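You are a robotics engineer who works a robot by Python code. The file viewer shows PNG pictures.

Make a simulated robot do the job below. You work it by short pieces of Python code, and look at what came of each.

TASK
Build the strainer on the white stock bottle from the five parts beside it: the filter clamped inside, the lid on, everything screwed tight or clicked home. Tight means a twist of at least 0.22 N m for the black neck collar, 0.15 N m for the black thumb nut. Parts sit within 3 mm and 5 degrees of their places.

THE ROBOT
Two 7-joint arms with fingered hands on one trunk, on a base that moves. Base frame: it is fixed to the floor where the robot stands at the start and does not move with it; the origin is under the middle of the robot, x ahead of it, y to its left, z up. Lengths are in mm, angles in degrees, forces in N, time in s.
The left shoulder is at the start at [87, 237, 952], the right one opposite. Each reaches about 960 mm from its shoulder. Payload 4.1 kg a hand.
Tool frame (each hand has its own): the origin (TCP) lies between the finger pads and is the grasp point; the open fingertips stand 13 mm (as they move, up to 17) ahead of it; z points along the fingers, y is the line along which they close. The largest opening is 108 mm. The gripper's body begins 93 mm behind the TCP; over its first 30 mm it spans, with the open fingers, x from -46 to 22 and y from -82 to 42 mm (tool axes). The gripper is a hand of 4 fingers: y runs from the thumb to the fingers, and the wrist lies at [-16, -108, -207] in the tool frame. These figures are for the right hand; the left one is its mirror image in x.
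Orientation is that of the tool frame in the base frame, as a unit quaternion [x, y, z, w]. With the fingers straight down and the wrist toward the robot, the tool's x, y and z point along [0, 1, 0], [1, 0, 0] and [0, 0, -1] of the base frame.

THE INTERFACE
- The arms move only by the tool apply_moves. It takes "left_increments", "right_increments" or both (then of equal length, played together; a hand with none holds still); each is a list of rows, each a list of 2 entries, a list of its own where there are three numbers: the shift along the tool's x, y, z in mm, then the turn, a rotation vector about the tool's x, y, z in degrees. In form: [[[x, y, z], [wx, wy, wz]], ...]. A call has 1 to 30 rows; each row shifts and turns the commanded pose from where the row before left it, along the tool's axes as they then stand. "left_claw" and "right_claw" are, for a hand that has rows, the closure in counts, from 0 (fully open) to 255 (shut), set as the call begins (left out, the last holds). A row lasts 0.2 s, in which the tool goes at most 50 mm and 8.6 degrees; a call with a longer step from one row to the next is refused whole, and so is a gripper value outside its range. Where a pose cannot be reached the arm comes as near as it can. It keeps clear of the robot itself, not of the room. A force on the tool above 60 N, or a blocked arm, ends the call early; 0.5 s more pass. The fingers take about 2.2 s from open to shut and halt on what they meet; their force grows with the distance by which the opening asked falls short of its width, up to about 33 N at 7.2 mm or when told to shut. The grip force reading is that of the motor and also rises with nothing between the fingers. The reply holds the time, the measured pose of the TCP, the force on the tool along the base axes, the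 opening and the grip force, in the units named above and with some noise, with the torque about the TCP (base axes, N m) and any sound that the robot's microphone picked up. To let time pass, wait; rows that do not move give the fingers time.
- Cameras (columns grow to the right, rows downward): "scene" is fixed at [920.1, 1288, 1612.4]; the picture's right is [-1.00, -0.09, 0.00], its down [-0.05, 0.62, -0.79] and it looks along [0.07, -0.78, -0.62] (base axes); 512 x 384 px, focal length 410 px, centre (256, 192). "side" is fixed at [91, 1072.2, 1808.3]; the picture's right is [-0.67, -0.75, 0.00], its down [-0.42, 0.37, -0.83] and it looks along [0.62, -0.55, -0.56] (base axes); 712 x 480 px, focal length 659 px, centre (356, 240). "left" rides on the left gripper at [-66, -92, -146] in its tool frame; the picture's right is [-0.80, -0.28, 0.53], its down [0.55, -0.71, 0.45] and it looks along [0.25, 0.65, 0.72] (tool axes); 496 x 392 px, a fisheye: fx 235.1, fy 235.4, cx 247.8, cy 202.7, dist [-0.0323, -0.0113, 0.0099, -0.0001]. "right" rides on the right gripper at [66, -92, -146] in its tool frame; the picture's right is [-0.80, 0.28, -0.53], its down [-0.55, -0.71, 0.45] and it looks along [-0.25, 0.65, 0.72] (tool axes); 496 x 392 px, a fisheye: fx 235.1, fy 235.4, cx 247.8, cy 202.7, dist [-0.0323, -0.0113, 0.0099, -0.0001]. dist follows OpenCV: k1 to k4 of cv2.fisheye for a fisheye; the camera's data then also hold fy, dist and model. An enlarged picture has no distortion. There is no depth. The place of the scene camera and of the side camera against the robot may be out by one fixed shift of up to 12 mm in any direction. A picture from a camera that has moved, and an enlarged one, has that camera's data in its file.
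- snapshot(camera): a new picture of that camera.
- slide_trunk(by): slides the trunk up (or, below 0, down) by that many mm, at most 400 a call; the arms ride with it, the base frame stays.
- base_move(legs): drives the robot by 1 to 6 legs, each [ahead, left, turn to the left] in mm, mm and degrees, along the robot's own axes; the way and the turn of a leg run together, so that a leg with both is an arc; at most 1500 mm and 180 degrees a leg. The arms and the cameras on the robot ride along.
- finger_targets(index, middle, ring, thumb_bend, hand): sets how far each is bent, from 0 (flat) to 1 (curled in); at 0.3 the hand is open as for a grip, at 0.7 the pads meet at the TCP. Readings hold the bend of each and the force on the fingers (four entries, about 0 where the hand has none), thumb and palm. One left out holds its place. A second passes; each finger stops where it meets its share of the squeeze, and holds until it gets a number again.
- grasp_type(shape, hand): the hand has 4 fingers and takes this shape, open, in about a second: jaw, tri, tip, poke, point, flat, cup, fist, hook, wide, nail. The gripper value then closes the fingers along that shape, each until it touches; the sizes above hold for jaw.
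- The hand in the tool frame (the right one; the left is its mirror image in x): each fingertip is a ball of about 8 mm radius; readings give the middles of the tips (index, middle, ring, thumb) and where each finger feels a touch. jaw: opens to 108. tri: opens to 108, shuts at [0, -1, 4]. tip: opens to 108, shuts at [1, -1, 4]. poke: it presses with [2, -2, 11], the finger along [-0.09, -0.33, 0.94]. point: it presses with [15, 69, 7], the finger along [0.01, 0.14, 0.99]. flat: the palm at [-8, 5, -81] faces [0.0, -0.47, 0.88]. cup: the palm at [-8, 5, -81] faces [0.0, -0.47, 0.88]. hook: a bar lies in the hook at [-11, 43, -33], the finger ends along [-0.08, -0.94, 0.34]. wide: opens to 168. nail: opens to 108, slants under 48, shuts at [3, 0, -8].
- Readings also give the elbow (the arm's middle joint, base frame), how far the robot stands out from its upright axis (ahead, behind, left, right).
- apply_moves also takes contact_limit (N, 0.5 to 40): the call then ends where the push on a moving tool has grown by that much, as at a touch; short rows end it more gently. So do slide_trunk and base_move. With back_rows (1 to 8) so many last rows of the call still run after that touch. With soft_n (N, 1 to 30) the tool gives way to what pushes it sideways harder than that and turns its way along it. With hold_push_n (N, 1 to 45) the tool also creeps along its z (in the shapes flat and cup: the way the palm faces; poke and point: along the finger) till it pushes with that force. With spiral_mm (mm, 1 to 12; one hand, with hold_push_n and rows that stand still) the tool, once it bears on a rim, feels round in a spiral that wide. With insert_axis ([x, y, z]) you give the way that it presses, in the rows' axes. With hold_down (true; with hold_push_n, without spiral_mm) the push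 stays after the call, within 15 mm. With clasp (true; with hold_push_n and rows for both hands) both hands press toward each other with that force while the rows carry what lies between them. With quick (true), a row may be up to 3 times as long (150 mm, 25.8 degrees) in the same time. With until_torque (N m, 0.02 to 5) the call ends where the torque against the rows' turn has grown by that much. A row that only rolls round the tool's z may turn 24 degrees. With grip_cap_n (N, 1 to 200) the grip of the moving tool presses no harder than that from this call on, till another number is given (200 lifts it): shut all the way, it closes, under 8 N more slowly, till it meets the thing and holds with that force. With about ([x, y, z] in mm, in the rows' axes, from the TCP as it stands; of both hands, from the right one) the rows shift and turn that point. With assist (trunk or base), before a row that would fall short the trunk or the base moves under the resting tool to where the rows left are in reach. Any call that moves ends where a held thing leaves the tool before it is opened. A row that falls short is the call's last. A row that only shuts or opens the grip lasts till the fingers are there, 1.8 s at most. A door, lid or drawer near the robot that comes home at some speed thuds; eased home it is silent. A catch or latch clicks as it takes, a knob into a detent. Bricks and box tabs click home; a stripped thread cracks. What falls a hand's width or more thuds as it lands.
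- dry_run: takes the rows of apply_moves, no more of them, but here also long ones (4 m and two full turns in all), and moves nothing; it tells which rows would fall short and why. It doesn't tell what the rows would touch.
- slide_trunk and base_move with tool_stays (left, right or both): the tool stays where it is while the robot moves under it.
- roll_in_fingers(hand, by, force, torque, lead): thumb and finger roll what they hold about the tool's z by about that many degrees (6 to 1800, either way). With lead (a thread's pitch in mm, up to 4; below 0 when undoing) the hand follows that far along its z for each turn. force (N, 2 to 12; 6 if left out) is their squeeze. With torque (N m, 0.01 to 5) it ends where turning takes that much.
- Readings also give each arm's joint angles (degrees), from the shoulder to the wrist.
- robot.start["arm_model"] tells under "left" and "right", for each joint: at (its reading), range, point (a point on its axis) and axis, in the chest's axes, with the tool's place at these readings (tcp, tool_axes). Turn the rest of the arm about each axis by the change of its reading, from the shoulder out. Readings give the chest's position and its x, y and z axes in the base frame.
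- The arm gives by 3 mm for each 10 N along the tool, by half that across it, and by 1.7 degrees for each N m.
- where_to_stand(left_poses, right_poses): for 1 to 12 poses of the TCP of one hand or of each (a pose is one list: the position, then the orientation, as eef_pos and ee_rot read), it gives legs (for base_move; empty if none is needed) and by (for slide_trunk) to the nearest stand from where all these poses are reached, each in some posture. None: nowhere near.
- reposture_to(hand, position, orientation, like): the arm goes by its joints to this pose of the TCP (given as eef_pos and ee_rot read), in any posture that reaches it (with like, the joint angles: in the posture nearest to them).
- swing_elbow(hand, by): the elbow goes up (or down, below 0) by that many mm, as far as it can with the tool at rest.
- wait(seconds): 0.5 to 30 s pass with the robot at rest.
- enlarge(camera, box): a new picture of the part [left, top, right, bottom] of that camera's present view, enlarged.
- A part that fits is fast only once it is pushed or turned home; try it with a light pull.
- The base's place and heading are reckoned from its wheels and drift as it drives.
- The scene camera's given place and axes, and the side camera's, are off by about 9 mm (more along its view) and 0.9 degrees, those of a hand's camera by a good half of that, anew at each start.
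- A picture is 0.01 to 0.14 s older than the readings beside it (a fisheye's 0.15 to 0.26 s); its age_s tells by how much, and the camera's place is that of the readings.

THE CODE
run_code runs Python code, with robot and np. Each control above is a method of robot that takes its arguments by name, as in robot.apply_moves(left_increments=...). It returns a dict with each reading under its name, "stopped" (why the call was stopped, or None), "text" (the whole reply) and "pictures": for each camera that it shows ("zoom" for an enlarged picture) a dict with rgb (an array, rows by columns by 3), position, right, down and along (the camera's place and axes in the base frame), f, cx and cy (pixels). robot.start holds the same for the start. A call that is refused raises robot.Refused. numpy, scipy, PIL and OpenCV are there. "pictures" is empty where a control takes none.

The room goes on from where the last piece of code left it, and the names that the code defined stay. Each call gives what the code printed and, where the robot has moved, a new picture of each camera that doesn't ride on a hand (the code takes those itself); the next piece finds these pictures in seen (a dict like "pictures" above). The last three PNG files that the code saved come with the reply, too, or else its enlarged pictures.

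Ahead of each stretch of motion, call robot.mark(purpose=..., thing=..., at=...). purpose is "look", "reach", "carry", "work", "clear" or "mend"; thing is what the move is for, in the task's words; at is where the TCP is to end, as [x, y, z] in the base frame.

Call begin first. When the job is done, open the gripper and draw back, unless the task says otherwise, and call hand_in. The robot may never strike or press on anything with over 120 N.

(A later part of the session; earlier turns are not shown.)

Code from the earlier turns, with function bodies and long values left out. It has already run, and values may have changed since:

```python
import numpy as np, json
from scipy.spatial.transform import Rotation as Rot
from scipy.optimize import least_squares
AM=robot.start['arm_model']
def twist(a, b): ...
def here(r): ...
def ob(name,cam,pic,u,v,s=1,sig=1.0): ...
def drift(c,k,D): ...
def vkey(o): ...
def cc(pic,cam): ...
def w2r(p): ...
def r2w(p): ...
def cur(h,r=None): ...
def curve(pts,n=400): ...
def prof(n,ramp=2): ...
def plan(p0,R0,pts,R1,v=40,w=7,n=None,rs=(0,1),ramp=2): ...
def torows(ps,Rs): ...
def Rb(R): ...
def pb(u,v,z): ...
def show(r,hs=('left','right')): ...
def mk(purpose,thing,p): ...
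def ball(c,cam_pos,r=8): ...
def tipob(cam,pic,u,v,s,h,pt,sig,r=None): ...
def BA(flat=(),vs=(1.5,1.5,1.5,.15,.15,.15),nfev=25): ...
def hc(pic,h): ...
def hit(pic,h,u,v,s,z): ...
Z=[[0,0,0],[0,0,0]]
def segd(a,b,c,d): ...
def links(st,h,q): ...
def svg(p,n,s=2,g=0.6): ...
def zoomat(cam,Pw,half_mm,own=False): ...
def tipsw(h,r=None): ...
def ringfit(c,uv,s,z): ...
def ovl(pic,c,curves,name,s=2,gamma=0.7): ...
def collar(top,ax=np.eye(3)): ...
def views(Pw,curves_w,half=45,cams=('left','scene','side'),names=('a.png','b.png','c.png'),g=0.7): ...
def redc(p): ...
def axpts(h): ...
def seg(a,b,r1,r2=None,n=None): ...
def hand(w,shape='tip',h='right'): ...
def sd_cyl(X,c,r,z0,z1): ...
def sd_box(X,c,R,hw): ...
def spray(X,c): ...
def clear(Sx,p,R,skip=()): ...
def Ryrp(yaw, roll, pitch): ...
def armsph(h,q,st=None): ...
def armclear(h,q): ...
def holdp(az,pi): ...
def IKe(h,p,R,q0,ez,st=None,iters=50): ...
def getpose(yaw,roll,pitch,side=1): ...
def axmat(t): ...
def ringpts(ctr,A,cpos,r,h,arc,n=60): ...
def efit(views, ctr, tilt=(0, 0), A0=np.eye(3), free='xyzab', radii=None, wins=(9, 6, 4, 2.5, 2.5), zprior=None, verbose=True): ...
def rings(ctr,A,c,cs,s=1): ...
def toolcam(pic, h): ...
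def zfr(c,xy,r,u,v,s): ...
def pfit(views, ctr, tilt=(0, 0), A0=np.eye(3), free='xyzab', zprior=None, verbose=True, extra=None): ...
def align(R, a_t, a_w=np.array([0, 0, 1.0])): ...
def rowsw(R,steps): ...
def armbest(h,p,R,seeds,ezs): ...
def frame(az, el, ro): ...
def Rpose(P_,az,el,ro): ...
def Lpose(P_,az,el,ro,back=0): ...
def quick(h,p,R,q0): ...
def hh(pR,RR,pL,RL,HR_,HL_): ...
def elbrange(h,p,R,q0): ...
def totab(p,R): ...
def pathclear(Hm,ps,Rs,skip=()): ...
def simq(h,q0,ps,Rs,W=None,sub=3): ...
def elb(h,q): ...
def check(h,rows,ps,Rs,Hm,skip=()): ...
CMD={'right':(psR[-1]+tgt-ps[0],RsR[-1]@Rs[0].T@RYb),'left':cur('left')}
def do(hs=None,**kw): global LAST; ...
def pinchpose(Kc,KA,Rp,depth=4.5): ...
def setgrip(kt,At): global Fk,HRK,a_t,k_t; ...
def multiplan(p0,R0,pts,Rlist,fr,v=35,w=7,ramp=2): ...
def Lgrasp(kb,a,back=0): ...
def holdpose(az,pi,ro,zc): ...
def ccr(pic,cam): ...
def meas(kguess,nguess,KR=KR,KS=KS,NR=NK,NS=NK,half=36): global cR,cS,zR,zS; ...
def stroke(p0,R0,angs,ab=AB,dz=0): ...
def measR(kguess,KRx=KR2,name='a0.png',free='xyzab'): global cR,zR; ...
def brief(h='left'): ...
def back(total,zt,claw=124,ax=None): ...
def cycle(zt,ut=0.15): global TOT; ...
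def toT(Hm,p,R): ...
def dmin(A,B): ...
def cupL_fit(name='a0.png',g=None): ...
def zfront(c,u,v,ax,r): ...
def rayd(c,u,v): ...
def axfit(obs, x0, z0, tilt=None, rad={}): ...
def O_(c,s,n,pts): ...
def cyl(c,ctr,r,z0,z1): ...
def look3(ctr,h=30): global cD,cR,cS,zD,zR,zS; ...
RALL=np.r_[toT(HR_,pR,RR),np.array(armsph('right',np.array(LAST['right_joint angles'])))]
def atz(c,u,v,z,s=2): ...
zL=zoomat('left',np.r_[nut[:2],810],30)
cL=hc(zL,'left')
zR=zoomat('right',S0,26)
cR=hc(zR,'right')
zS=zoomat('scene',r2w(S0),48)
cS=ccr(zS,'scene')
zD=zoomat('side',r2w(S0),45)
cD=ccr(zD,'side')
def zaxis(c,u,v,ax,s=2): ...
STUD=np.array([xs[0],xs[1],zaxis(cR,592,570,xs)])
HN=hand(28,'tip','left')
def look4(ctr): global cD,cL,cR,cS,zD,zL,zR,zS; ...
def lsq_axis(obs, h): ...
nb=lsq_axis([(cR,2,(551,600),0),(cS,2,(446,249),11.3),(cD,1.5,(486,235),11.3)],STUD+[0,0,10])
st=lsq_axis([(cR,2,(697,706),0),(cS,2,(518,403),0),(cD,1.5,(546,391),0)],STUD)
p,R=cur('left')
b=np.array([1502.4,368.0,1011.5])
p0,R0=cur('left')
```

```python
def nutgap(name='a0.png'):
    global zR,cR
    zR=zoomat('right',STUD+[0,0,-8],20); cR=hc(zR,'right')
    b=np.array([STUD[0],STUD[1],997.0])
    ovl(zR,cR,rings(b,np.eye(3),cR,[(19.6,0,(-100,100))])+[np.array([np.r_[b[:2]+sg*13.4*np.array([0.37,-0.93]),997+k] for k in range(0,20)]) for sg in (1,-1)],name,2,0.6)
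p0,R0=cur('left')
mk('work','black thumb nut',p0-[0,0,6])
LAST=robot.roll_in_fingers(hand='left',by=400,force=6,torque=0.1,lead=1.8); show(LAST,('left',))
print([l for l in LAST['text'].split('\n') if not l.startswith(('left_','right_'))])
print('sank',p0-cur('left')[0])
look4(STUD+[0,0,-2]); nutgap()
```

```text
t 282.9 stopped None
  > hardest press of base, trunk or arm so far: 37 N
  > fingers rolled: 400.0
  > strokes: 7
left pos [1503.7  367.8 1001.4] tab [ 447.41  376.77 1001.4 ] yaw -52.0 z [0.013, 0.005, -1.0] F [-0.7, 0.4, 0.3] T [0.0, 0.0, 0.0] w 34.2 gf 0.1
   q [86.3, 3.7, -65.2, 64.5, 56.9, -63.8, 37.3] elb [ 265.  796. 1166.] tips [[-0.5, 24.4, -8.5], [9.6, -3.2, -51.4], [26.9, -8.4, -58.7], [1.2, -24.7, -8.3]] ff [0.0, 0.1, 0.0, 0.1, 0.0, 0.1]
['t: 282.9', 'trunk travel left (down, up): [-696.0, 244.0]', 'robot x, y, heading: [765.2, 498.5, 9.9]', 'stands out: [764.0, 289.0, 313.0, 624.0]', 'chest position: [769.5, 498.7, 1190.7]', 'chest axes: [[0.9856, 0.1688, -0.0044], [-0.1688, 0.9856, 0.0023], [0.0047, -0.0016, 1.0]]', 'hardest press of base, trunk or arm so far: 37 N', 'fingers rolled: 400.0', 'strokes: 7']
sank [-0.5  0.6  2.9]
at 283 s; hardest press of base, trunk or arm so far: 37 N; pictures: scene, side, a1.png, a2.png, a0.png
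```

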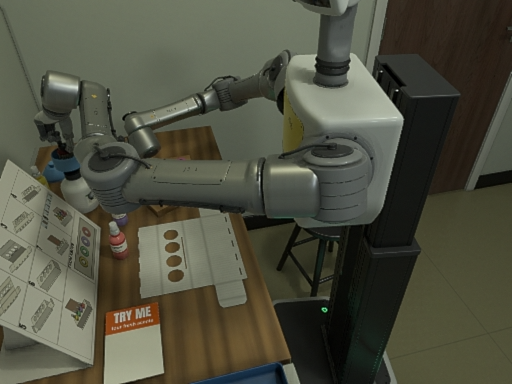

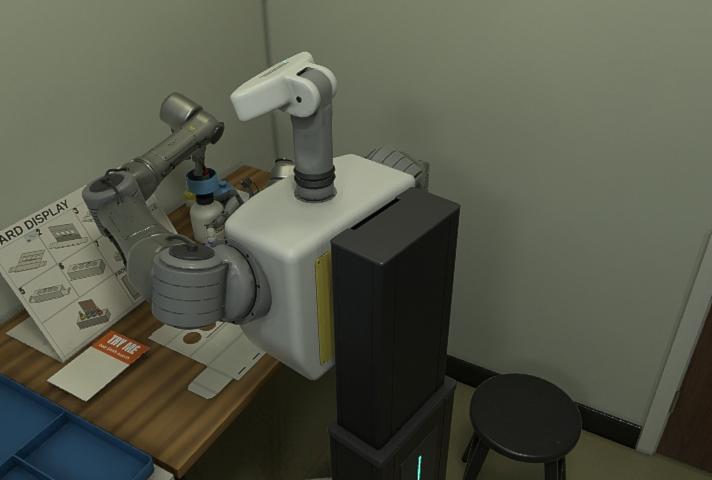

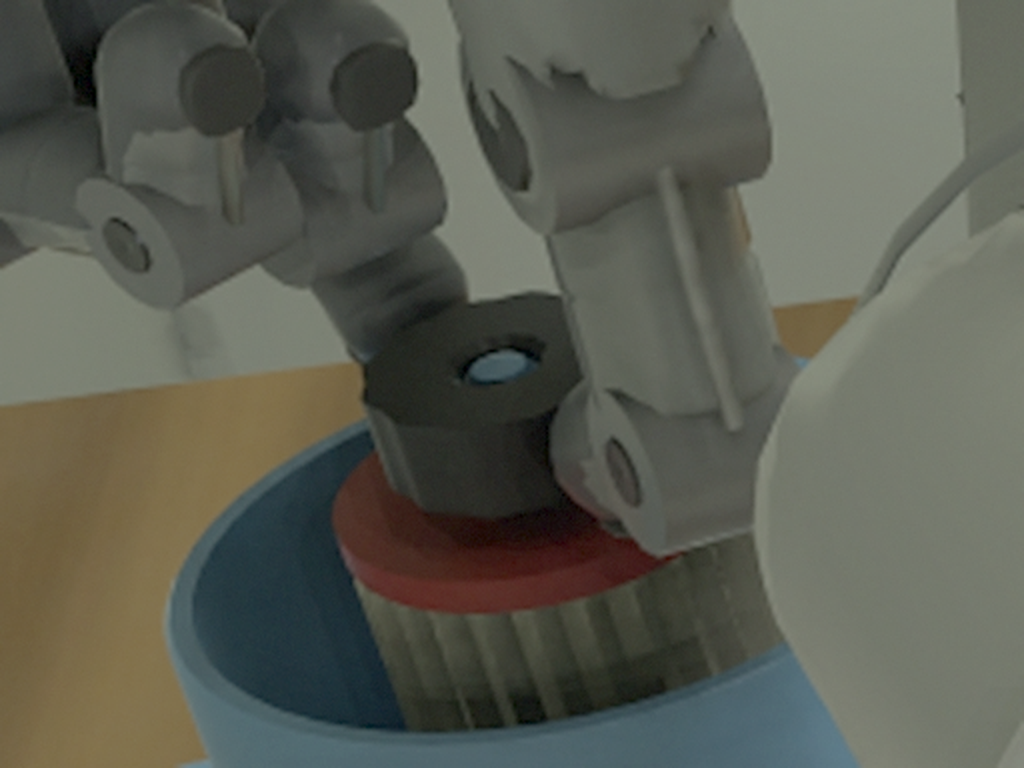

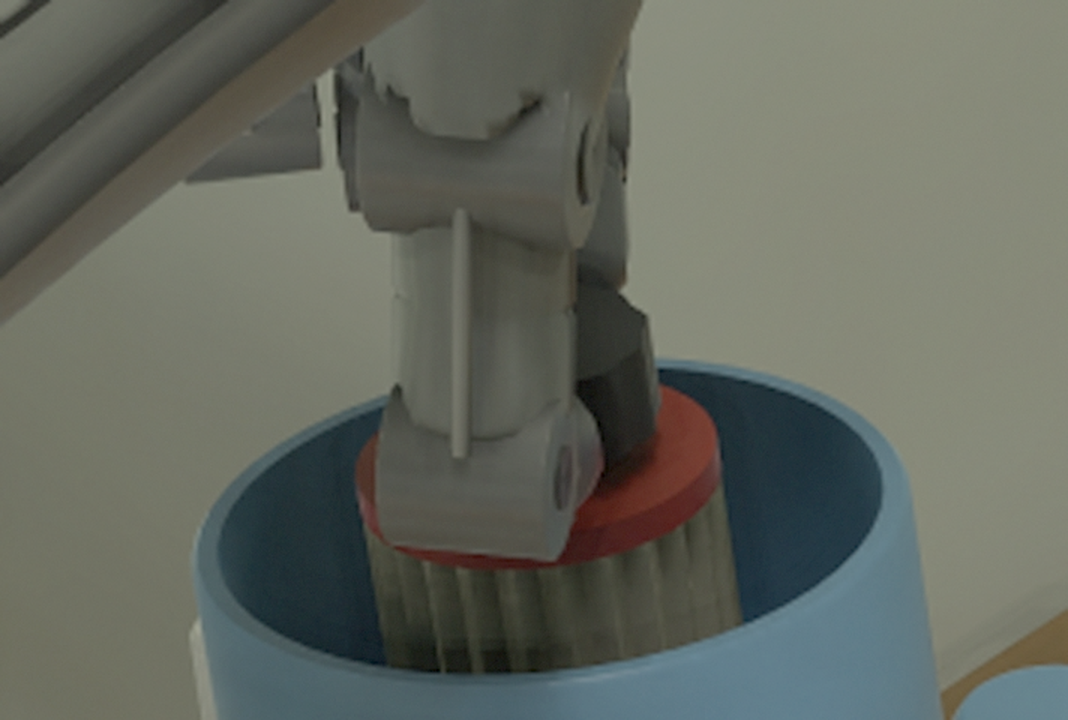

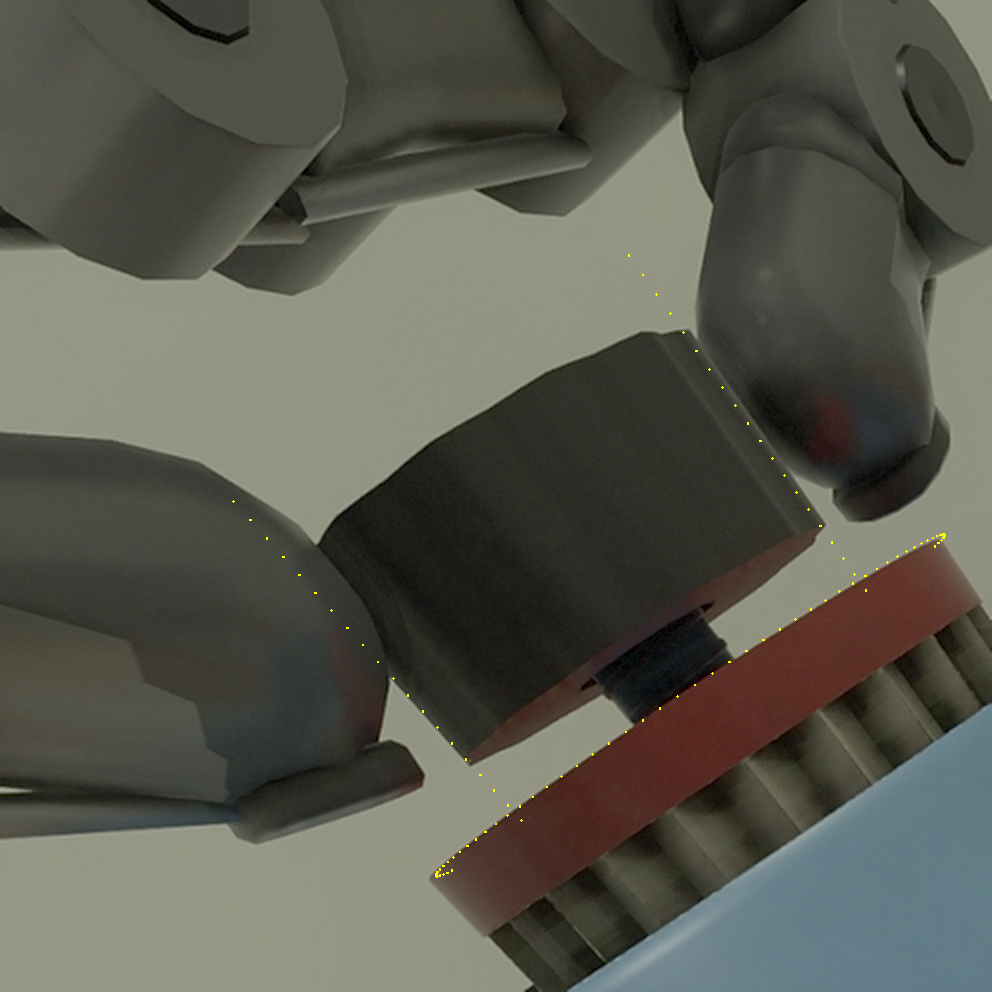

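```python
ABn=[-1.0,-0.5,0]
rows=[[[0,0,0],[0,0,-13.5]]]*4+[[[0,0,0],[0,0,15]]]*6
print(robot.dry_run(left_increments=rows)['text'][:300])
p0,R0=cur('left')
ps,Rs=stroke(p0,R0,[-9]*6+[9]*10,ab=np.array(ABn))
ps=[p0]+ps;Rs=[R0]+Rs
qs=simq('left',np.array(LAST['left_joint angles']),ps,Rs); print(np.round(qs[[5,10,14,15]]))
print([armclear('left',q) for q in qs[::3]]); print([round(dmin(toT(HN,p,R),RALL)) for p,R in zip(ps,Rs)])
zL=zoomat('left',STUD,30); cL=hc(zL,'left'); tp=np.array(LAST['left_fingertips'])
nb=np.array([1502.6,367.6,1001.2])
ovl(zL,cL,rings(nb,np.eye(3),cL,[(13.2,11.3,(0,360)),(5,11.3,(0,360))])+[np.array([p0+R0@(tp[0]*t+tp[3]*(1-t)) for t in np.linspace(0,1,12)])],'a1.png',2,0.6)
print('nut in tool',R0.T@(nb-p0))
```

```text
every row is in reach
left fingertips at the last pose, as now bent (base frame): [[1512.0, 345.0, 1010.0], [1510.0, 374.0, 1053.0], [1525.0, 385.0, 1061.0], [1496.0, 391.0, 1011.0]]
[[ 92. -10. -67.  48.  43. -88.  87.]
 [ 86.   3. -66.  65.  52. -67.  48.]
 [ 88.   3. -60.  55.  78. -60.  -3.]
 [ 90.   0. -57.  47.  85. -63. -19.]]
[('poster', 177), ('berry', 197), ('berry', 198), ('poster', 189), ('poster', 152), ('wall', 112)]
[95, 91, 87, 84, 81, 79, 78, 79, 81, 84, 87, 91, 95, 99, 97, 95, 94]
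nut in tool [-0.76 -0.82  0.18]
at 283 s; hardest press of base, trunk or arm so far: 37 N; pictures: scene, side, a1.png
```

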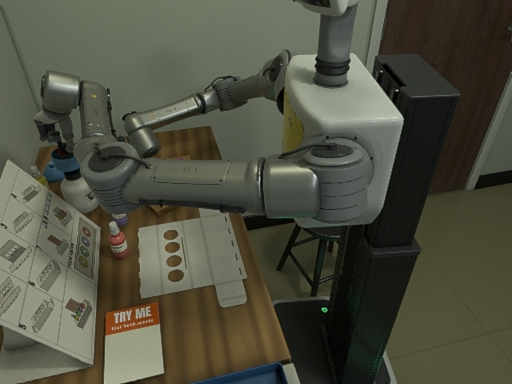

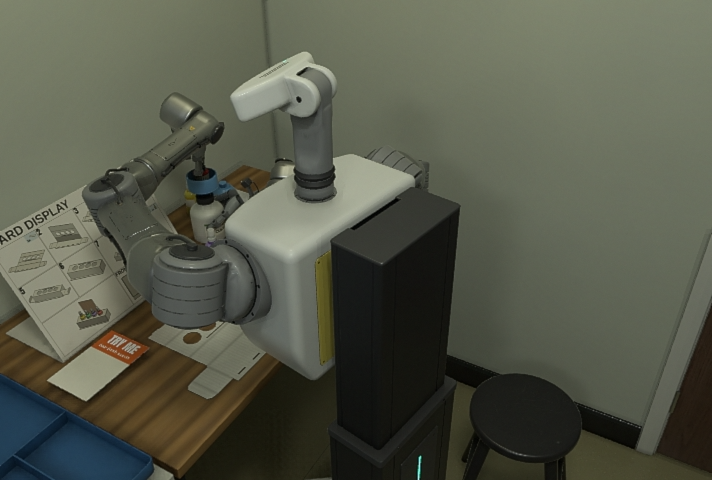

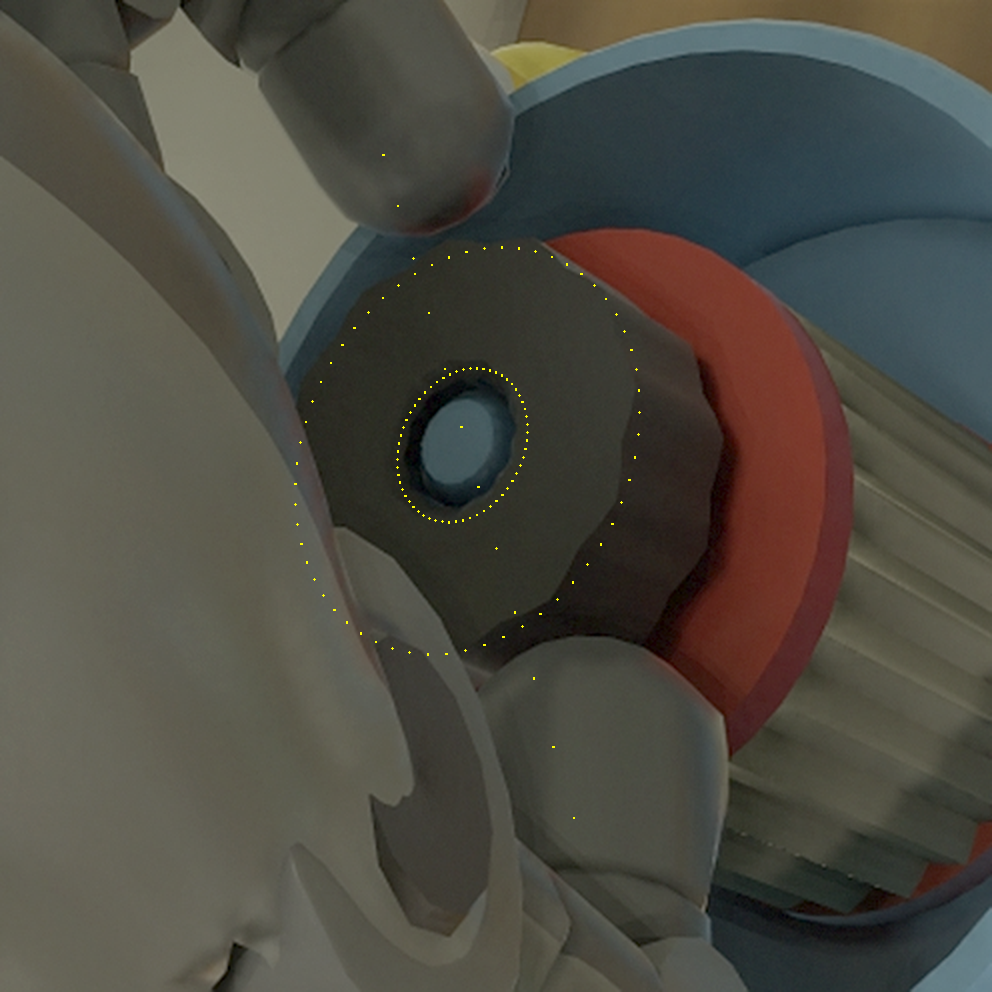

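```python
NTOT=400
def quiet(**kw):
    global LAST
    LAST=robot.apply_moves(**kw); r=LAST; p,R=cur('left'); CMD['left']=(p.copy(),R.copy())
    yaw=np.degrees(np.arctan2(*(totab(p,R)[1][:2,1][::-1])))
    extra=[l for l in r['text'].split('\n') if 'heard' in l or 'out of reach' in l]
    print('t',r['t'],'axis',np.round(p+R@np.array(ABn),1),'yaw',round(yaw,1),'F',r['left_contact_force'],'Tz',r['left_ft_torque'][2],'RTz',r['right_ft_torque'][2],'w',r['left_width'],'gf',r['left_finger_force'],r['stopped'],extra)
    return yaw
def nback(total,dz=0.15,opened=False):
    n=max(2,int(np.ceil(total/19))); fr=np.array([0.6]+[1]*(n-1)+[0.6]); fr=fr/fr.sum()
    rows=([] if opened else [Z])+[[[0,0,-dz*f],[0,0,-total*f]] for f in fr]
    return quiet(left_increments=rows,left_claw=173,about=ABn)
def nfwd(total=88,dz=0.45,ut=0.1,cap=8):
    global NTOT
    fr=np.array([10,18,20,18,14,8.]); fr=fr/fr.sum()
    _,Ra=cur('left')
    y=quiet(left_increments=[Z]+[[[0,0,dz*f],[0,0,total*f]] for f in fr],left_claw=255,grip_cap_n=cap,about=ABn,until_torque=ut)
    _,Rb_=cur('left'); NTOT+=np.degrees(Rot.from_matrix(Ra.T@Rb_).as_rotvec()[2])
    return LAST['stopped'] is not None
nback(52,0.3,opened=True)
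stop=nfwd()
for i in range(2):
    if stop: break
    nback(88); stop=nfwd()
print('total',NTOT)
nutgap()
```

```text
t 284.3 axis [1503.8  365.8 1002.7] yaw 0.0 F [0.3, -0.1, -0.2] Tz 0.0 RTz -0.01 w 34.7 gf 0.1 None []
t 287.1 axis [1504.3  367.  1002.2] yaw -87.8 F [-1.7, 1.2, 1.3] Tz 0.0 RTz -0.03 w 22.4 gf 7.9 None []
t 289.8 axis [1503.6  367.1 1001. ] yaw -0.0 F [0.8, -0.3, 0.1] Tz 0.01 RTz -0.02 w 34.8 gf 0.1 None []
t 292.5 axis [1503.7  367.5 1000.9] yaw -88.1 F [-1.1, 0.8, 1.5] Tz 0.0 RTz -0.02 w 23.2 gf 8.1 None []
t 295.4 axis [1503.8  365.6 1001.7] yaw -0.0 F [-0.9, -0.8, -0.6] Tz -0.02 RTz 0.02 w 35.7 gf 0.0 None []
t 298.6 axis [1502.4  366.4 1001. ] yaw -88.0 F [0.3, 0.0, 1.1] Tz 0.0 RTz 0.0 w 23.5 gf 7.9 None []
total 663.7909818436179
at 299 s; hardest press of base, trunk or arm so far: 37 N; pictures: scene, side, a0.png
```

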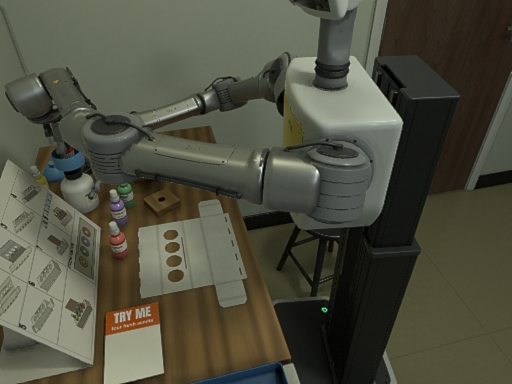

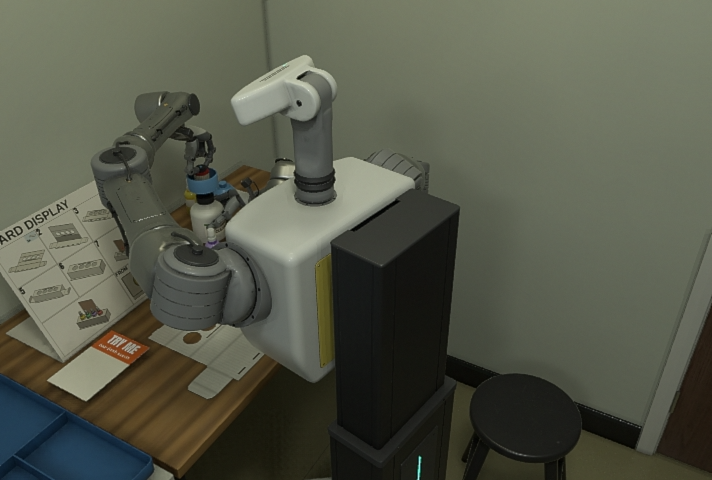

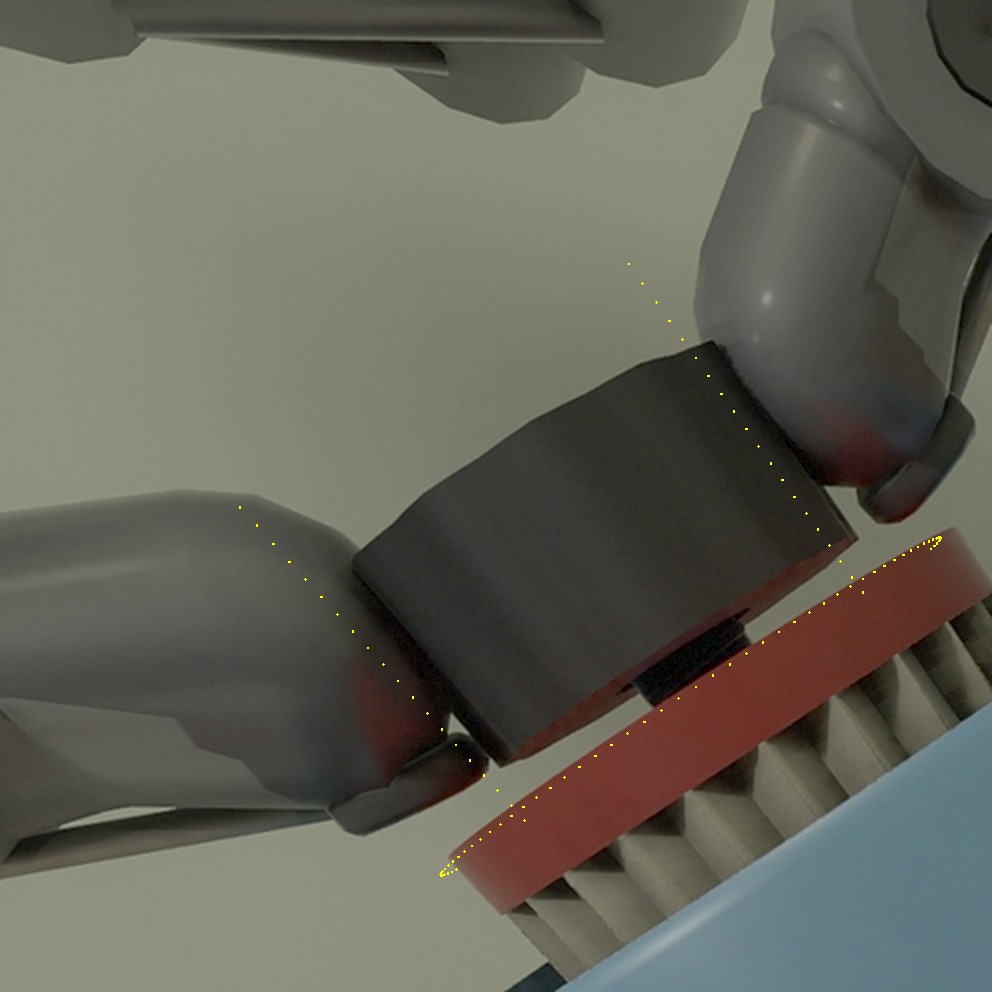

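```python
for i in range(4):
    nback(88); stop=nfwd(ut=0.08)
    if stop: break
print('total',NTOT)
nutgap()
```

```text
t 301.3 axis [1501.6  367.8 1001.8] yaw 0.0 F [0.3, -0.8, -1.2] Tz -0.03 RTz 0.0 w 35.3 gf 0.0 None []
t 304.1 axis [1502.1  368.3 1000.1] yaw -88.0 F [1.3, 0.3, 0.4] Tz 0.02 RTz 0.0 w 23.5 gf 8.0 None []
t 306.8 axis [1502.6  367.  1000.4] yaw -0.3 F [-0.3, 0.8, -0.7] Tz 0.0 RTz -0.02 w 34.9 gf 0.0 None []
t 309.1 axis [1503.5  366.6 1000.2] yaw -88.2 F [-1.1, 0.8, 1.1] Tz -0.01 RTz 0.01 w 23.0 gf 7.9 None []
t 311.8 axis [1501.8  367.4 1001.1] yaw 0.1 F [0.2, 0.2, -0.5] Tz -0.02 RTz 0.03 w 34.8 gf 0.0 None []
t 314.5 axis [1502.4  365.8  998.7] yaw -88.2 F [1.1, 1.1, -0.8] Tz 0.01 RTz -0.02 w 24.2 gf 7.8 None []
t 317.2 axis [1502.   366.4  999.7] yaw -0.1 F [-0.4, 0.1, 1.0] Tz -0.02 RTz -0.06 w 34.8 gf 0.1 None []
t 319.5 axis [1503.   366.4  999.3] yaw -88.3 F [-0.1, 0.8, 0.2] Tz -0.01 RTz -0.02 w 23.4 gf 8.0 None []
total 1016.1594184337991
at 320 s; hardest press of base, trunk or arm so far: 37 N; pictures: scene, side, a0.png
```

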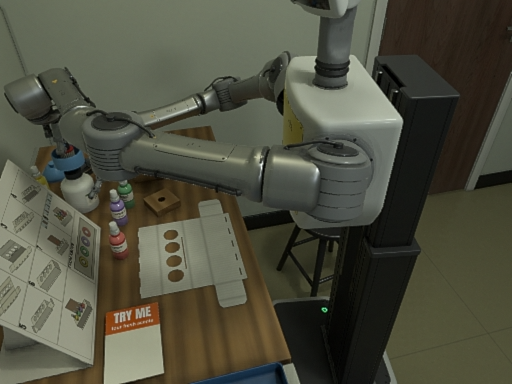

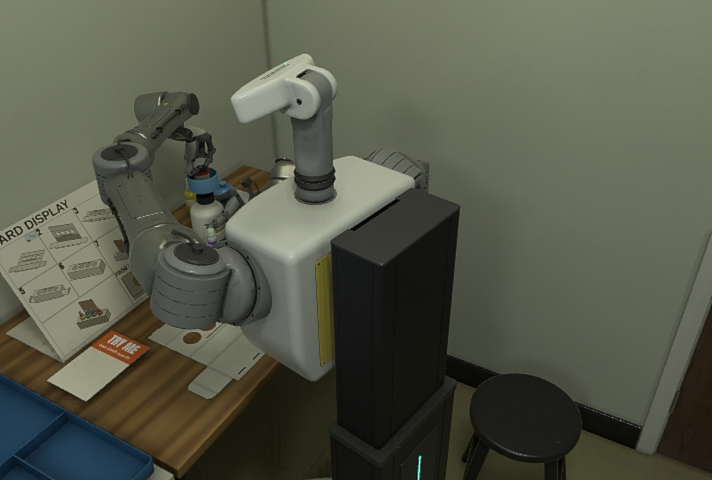

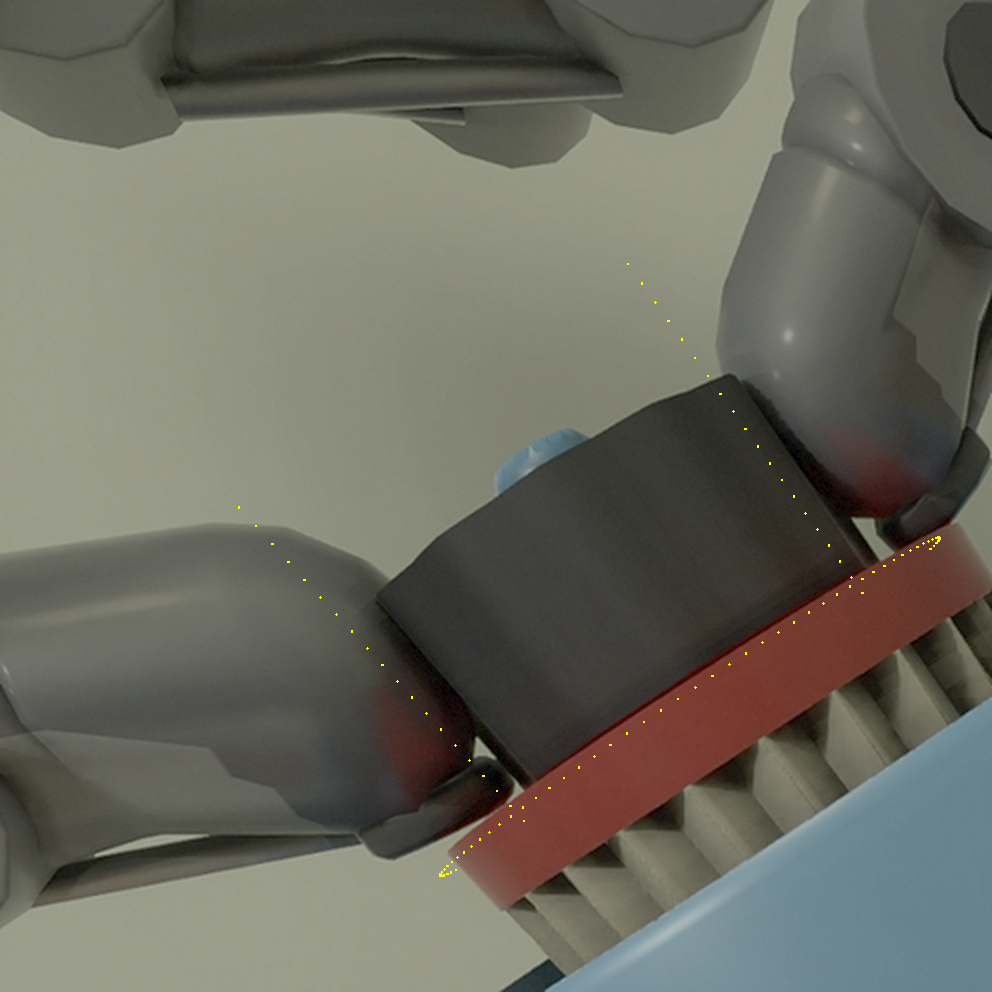

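```python
nback(86,0.7)
_,Ra=cur('left')
quiet(left_increments=[Z]+[[[0,0,0],[0,0,a]] for a in [5,8,8,8,8,8,8,8,7,7,6,5]],left_claw=255,grip_cap_n=12,about=ABn,until_torque=0.1)
_,Rb_=cur('left'); NTOT+=np.degrees(Rot.from_matrix(Ra.T@Rb_).as_rotvec()[2])
print('total',NTOT)
nutgap()
```

```text
t 322.2 axis [1502.   367.6 1001.6] yaw -2.1 F [-0.8, 0.4, 0.5] Tz -0.01 RTz -0.01 w 34.5 gf 0.1 None []
t 326.1 axis [1503.2  366.   999.5] yaw -88.2 F [-0.6, 0.5, 0.8] Tz 0.02 RTz -0.02 w 22.6 gf 11.7 None []
total 1102.2500208267893
at 326 s; hardest press of base, trunk or arm so far: 37 N; pictures: scene, side, a0.png
```

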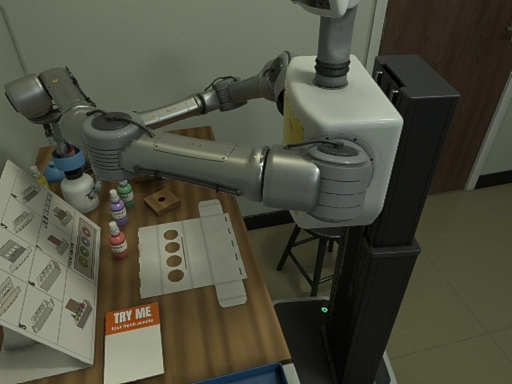

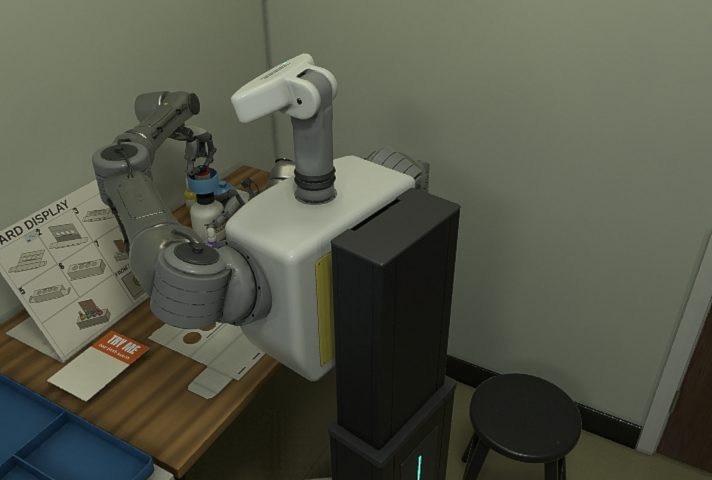

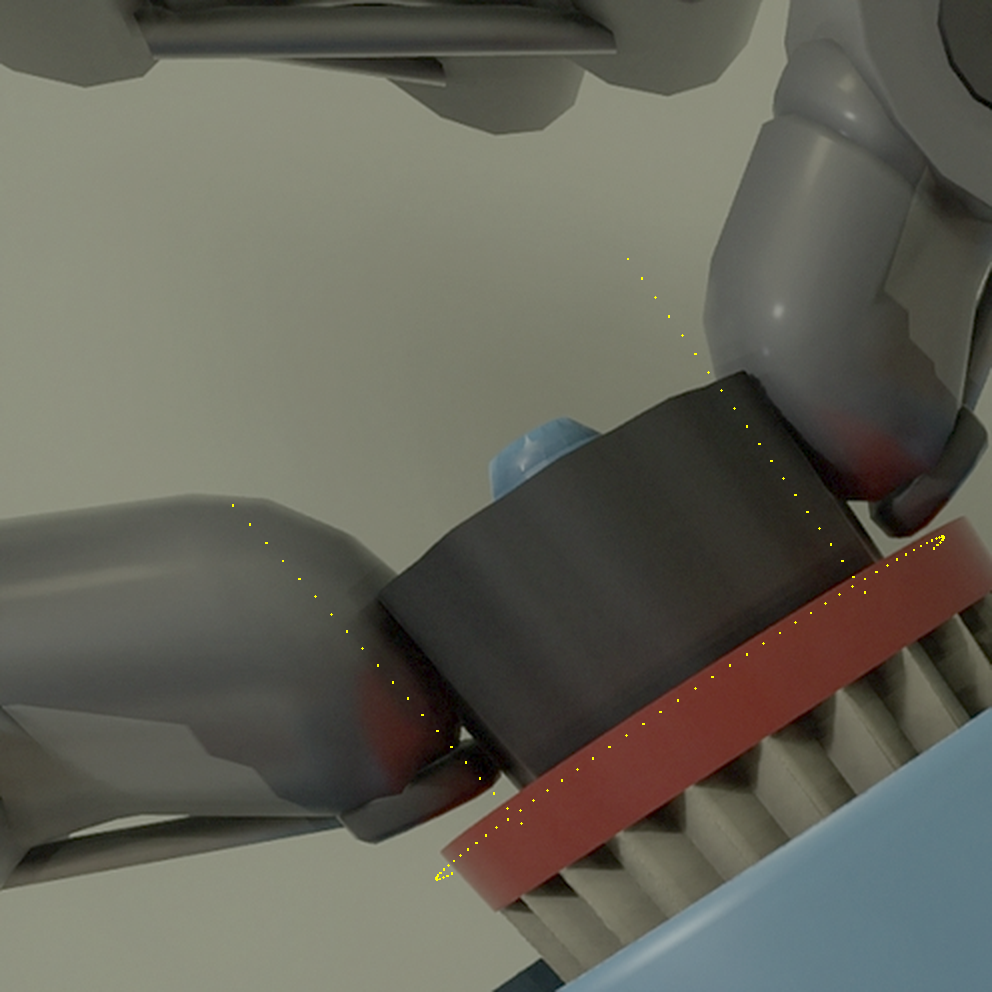

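```python
nback(86,-0.2)
_,Ra=cur('left')
quiet(left_increments=[Z]+[[[0,0,0],[0,0,a]] for a in [4,6,6,6,6,7,7,8,8,8,8,7,5]],left_claw=255,grip_cap_n=12,about=ABn,until_torque=0.1)
_,Rb_=cur('left'); NTOT+=np.degrees(Rot.from_matrix(Ra.T@Rb_).as_rotvec()[2])
print('total',NTOT)
nutgap()
```

```text
t 328.8 axis [1502.2  366.8 1001.1] yaw -2.1 F [0.6, 0.6, 0.3] Tz 0.03 RTz 0.01 w 33.6 gf 0.0 None []
t 331.8 axis [1502.8  367.3  998.8] yaw -43.3 F [1.0, 0.4, 0.4] Tz 0.11 RTz -0.11 w 22.5 gf 12.3 stopped in row 9 (left hand): the torque grew by the amount asked; the commanded pose is now the measured one []
total 1143.4868688491974
at 332 s; hardest press of base, trunk or arm so far: 37 N; pictures: scene, side, a0.png
```

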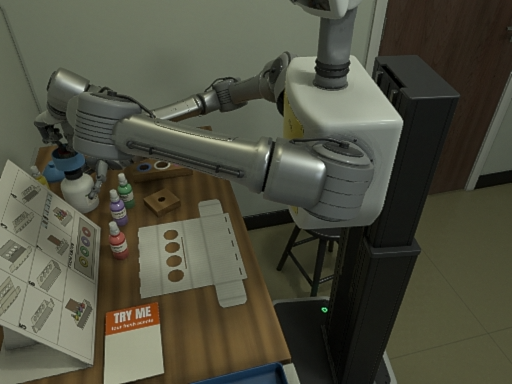

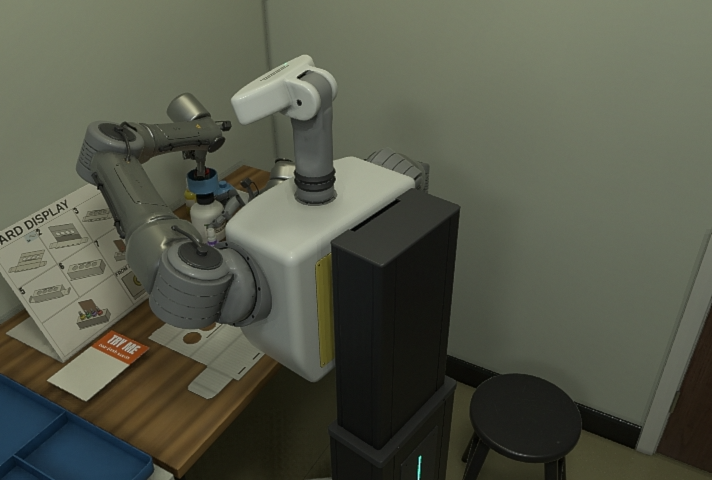

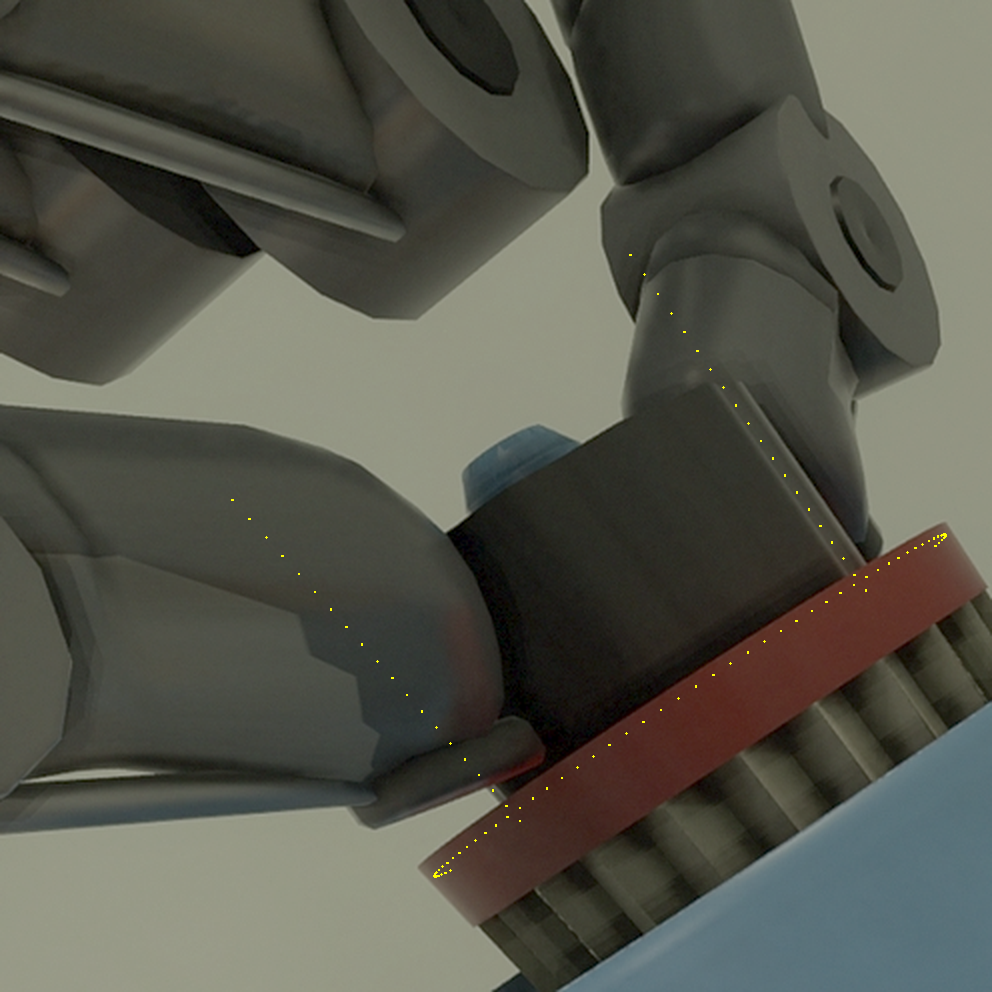

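```python
_,Ra=cur('left')
quiet(left_increments=[Z]+[[[0,0,0],[0,0,1.2]]]*16,left_claw=255,grip_cap_n=18,about=ABn,until_torque=0.12)
_,Rb_=cur('left'); a=np.degrees(Rot.from_matrix(Ra.T@Rb_).as_rotvec()[2]); NTOT+=a
print('turned',a,LAST['left_ft_torque'],LAST['right_ft_torque'],LAST['left_finger forces'],LAST['left_touch'])
nutgap()
```

```text
t 336.9 axis [1500.9  368.7  998.8] yaw -62.7 F [0.5, -1.0, -0.4] Tz 0.12 RTz -0.15 w 21.9 gf 18.0 None []
turned 19.39857997248935 [-0.01, -0.06, 0.12] [-0.09, -0.05, -0.15] [15.8, 0.1, 0.1, 0.0, 16.4, 0.1] [[0.4, 13.6, -7.1], None, None, [1.5, -13.2, -8.6]]
at 337 s; hardest press of base, trunk or arm so far: 37 N; pictures: scene, side, a0.png
```

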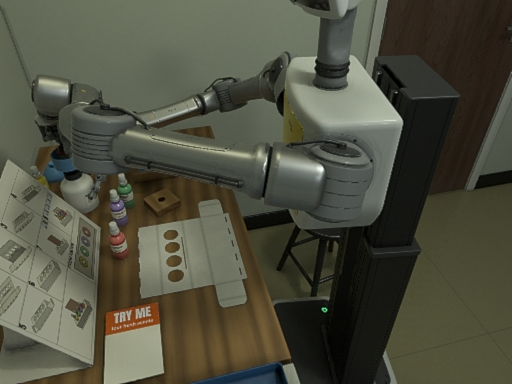

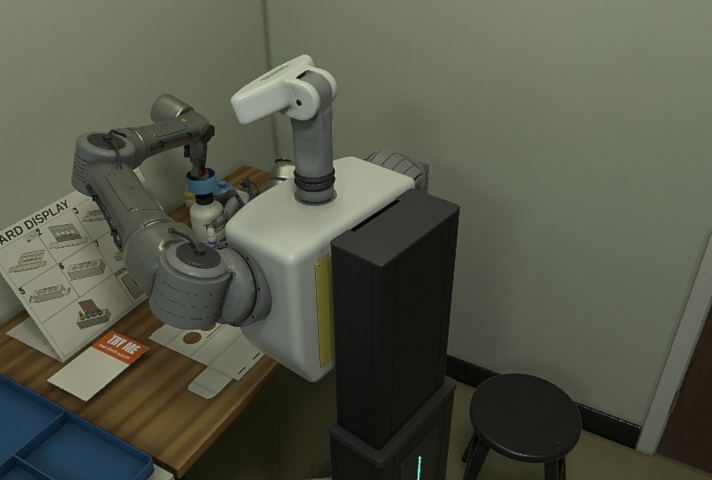

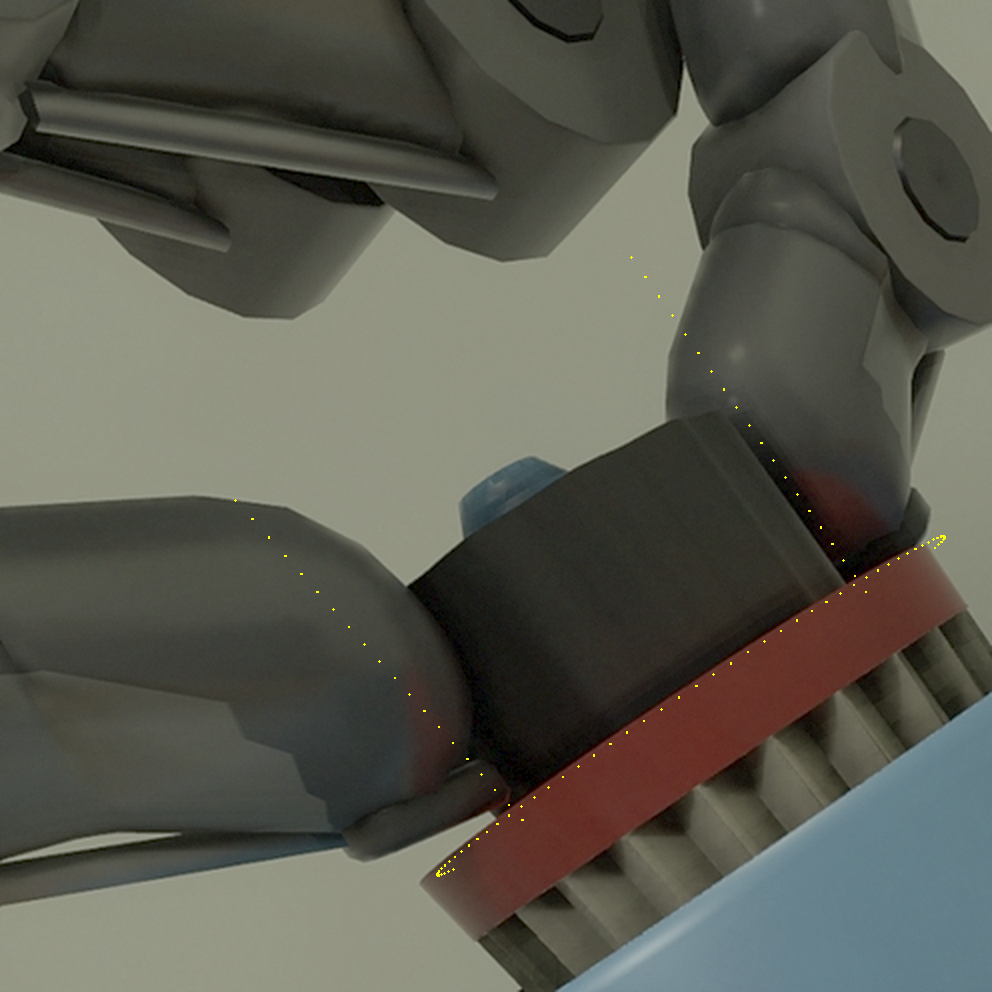

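```python
pR,RR=cur('right'); pL,RL=cur('left')
print(holdpose(47,29,4,857)[0],pR)
qL_=np.array(LAST['left_joint angles']); qR_=np.array(LAST['right_joint angles'])
HNL=hand(28,'tip','left'); 
HNn=HNL.copy(); HNn[:,2]-=np.clip((HNn[:,2]+90)/94,0,1)*12
# slanted last links stand out further
HNn=np.r_[HNn,[[-2,38,-20,11],[-2,42,-35,11],[0,-40,-16,12],[0,-42,-35,13]]]
def LALLf(dy=0):
    R=RL@Rot.from_rotvec([0,0,np.radians(dy)]).as_matrix()
    q=simq('left',qL_,[pL,pL],[RL,R],sub=8)[-1]
    return np.r_[toT(HNn,pL,R),np.array(armsph('left',q))]
LA=[LALLf(0),LALLf(12),LALLf(24)]
HRo=hand(104,'jaw','right'); HRc=hand(79,'jaw','right')
CC=np.array([1502.3,367.8])
for az in (40,47,55):
  for pi in (5,12,20,29):
    _,Rh=holdpose(az,pi,3,973)
    tg=np.r_[CC,973.]+Rh@np.array([0,-1.5,-2.])*1; tg[2]=973
    rows,ps,Rs=plan(pR,RR,[(pR+tg)/2,tg],Rh,v=25,w=4)
    qs=simq('right',qR_,ps,Rs); rg=np.array(AM['right']['range'])
    mg=np.min(np.minimum(qs-rg[:,0],rg[:,1]-qs))
    print(az,pi,'open',round(min(dmin(toT(HRo,p,R),LA[0]) for p,R in zip(ps,Rs))),'closed',[round(dmin(toT(HRc,tg,Rh),L_)) for L_ in LA],'arm',round(dmin(np.array(armsph('right',qs[-1])),LA[0])),'margin',round(mg),np.round(qs[-1]),'mint',min(round(clear(HRo,*totab(p,R))['mint']) for p,R in zip(ps,Rs)))
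```

```text
[445.57 380.42 857.  ] [1501.7  369.6  855.6]
40 5 open 24 closed [20, 21, 22] arm 123 margin 1 [  11.   -2.   20.  113. -163.   40. -107.] mint 21
40 12 open 22 closed [18, 21, 20] arm 104 margin 1 [  12.   12.   10.  118. -163.   53.  -88.] mint 27
40 20 open 19 closed [16, 18, 16] arm 80 margin 1 [  23.   43.  -14.  120. -163.   68.  -54.] mint 28
40 29 open 5 closed [5, 15, 12] arm 45 margin 1 [  33.   53.  -26.  118. -163.   76.  -48.] mint 29
47 5 open 24 closed [21, 22, 22] arm 134 margin 1 [  11.   21.    7.  112. -163.   39.  -84.] mint 31
47 12 open 23 closed [20, 20, 19] arm 116 margin 1 [  14.   31.    0.  115. -163.   49.  -73.] mint 31
47 20 open 21 closed [18, 17, 16] arm 92 margin 1 [  22.   47.  -14.  116. -163.   58.  -57.] mint 31
47 29 open 11 closed [11, 13, 11] arm 64 margin 2 [  30.   54.  -22.  115. -162.   66.  -55.] mint 31
55 5 open 25 closed [21, 22, 23] arm 148 margin 1 [  14.   42.   -7.  109. -163.   31.  -62.] mint 34
55 12 open 25 closed [21, 20, 20] arm 128 margin 1 [  18.   50.  -14.  111. -163.   39.  -56.] mint 34
55 20 open 23 closed [18, 16, 16] arm 105 margin 4 [  24.   56.  -20.  112. -160.   46.  -56.] mint 34
55 29 open 19 closed [14, 11, 10] arm 80 margin 9 [  31.   60.  -25.  112. -154.   54.  -59.] mint 34
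at 337 s; hardest press of base, trunk or arm so far: 37 N; pictures: none, as the robot has not moved
```

```python
print(np.round(Rot.from_matrix(Rb(holdpose(47,29,4,857)[1])@RR.T).as_rotvec(degrees=True),1))
for az in (42,47,52):
  for pi in (10,15,20,29):
    Rh=Rb(holdpose(az,pi,3,973)[1])
    tg=np.r_[CC,973.]+Rh@np.array([0,-1.5,-2.])*1; tg[2]=973
    rows,ps,Rs=plan(pR,RR,[(pR+tg)/2,tg],Rh,v=25,w=4)
    qs=simq('right',qR_,ps,Rs); rg=np.array(AM['right']['range'])
    mg=np.min(np.minimum(qs-rg[:,0],rg[:,1]-qs))
    print(az,pi,'open',round(min(dmin(toT(HRo,p,R),LA[0]) for p,R in zip(ps,Rs))),'closed',[round(dmin(toT(HRc,tg,Rh),L_)) for L_ in LA],'arm',round(dmin(np.array(armsph('right',qs[-1])),LA[0])),'margin',round(mg),np.round(qs[-1]),'mint',min(round(clear(HRo,*totab(p,R))['mint']) for p,R in zip(ps,Rs)),robot.dry_run(right_increments=rows)['text'][:25])
```

```text
[0.6 0.5 2.3]
42 10 open 26 closed [21, 20, 21] arm 144 margin 7 [  20.   56.  -19.  107. -157.   27.  -56.] mint 34 every row is in reach
rig
42 15 open 24 closed [19, 18, 19] arm 131 margin 9 [  23.   59.  -21.  108. -155.   32.  -57.] mint 34 every row is in reach
rig
42 20 open 22 closed [17, 16, 16] arm 118 margin 9 [  26.   61.  -24.  108. -152.   36.  -59.] mint 34 every row is in reach
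rig
42 29 open 17 closed [13, 11, 11] arm 93 margin 10 [  33.   64.  -29.  108. -146.   44.  -64.] mint 34 every row is in reach
rig
47 10 open 25 closed [20, 21, 22] arm 153 margin 9 [  23.   61.  -25.  103. -150.   19.  -59.] mint 34 every row is in reach
rig
47 15 open 23 closed [18, 18, 20] arm 140 margin 10 [  26.   63.  -27.  104. -147.   23.  -61.] mint 34 every row is in reach
rig
47 20 open 21 closed [16, 16, 17] arm 126 margin 10 [  29.   65.  -30.  104. -144.   27.  -63.] mint 34 every row is in reach
rig
47 29 open 16 closed [12, 11, 11] arm 101 margin 10 [  35.   68.  -34.  105. -139.   36.  -68.] mint 34 every row is in reach
rig
52 10 open 25 closed [20, 21, 23] arm 160 margin 10 [  29.   66.  -34.   98. -142.    9.  -61.] mint 34 every row is in reach
rig
52 15 open 23 closed [18, 19, 20] arm 147 margin 10 [  32.   68.  -37.   99. -139.   13.  -64.] mint 34 every row is in reach
rig
52 20 open 20 closed [16, 16, 17] arm 134 margin 10 [  35.   70.  -40.  100. -135.   18.  -67.] mint 34 every row is in reach
rig
52 29 open 15 closed [11, 11, 13] arm 108 margin 10 [  40.   71.  -42.  101. -130.   26.  -75.] mint 34 every row is in reach
rig
at 337 s; hardest press of base, trunk or arm so far: 37 N; pictures: scene, side
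```

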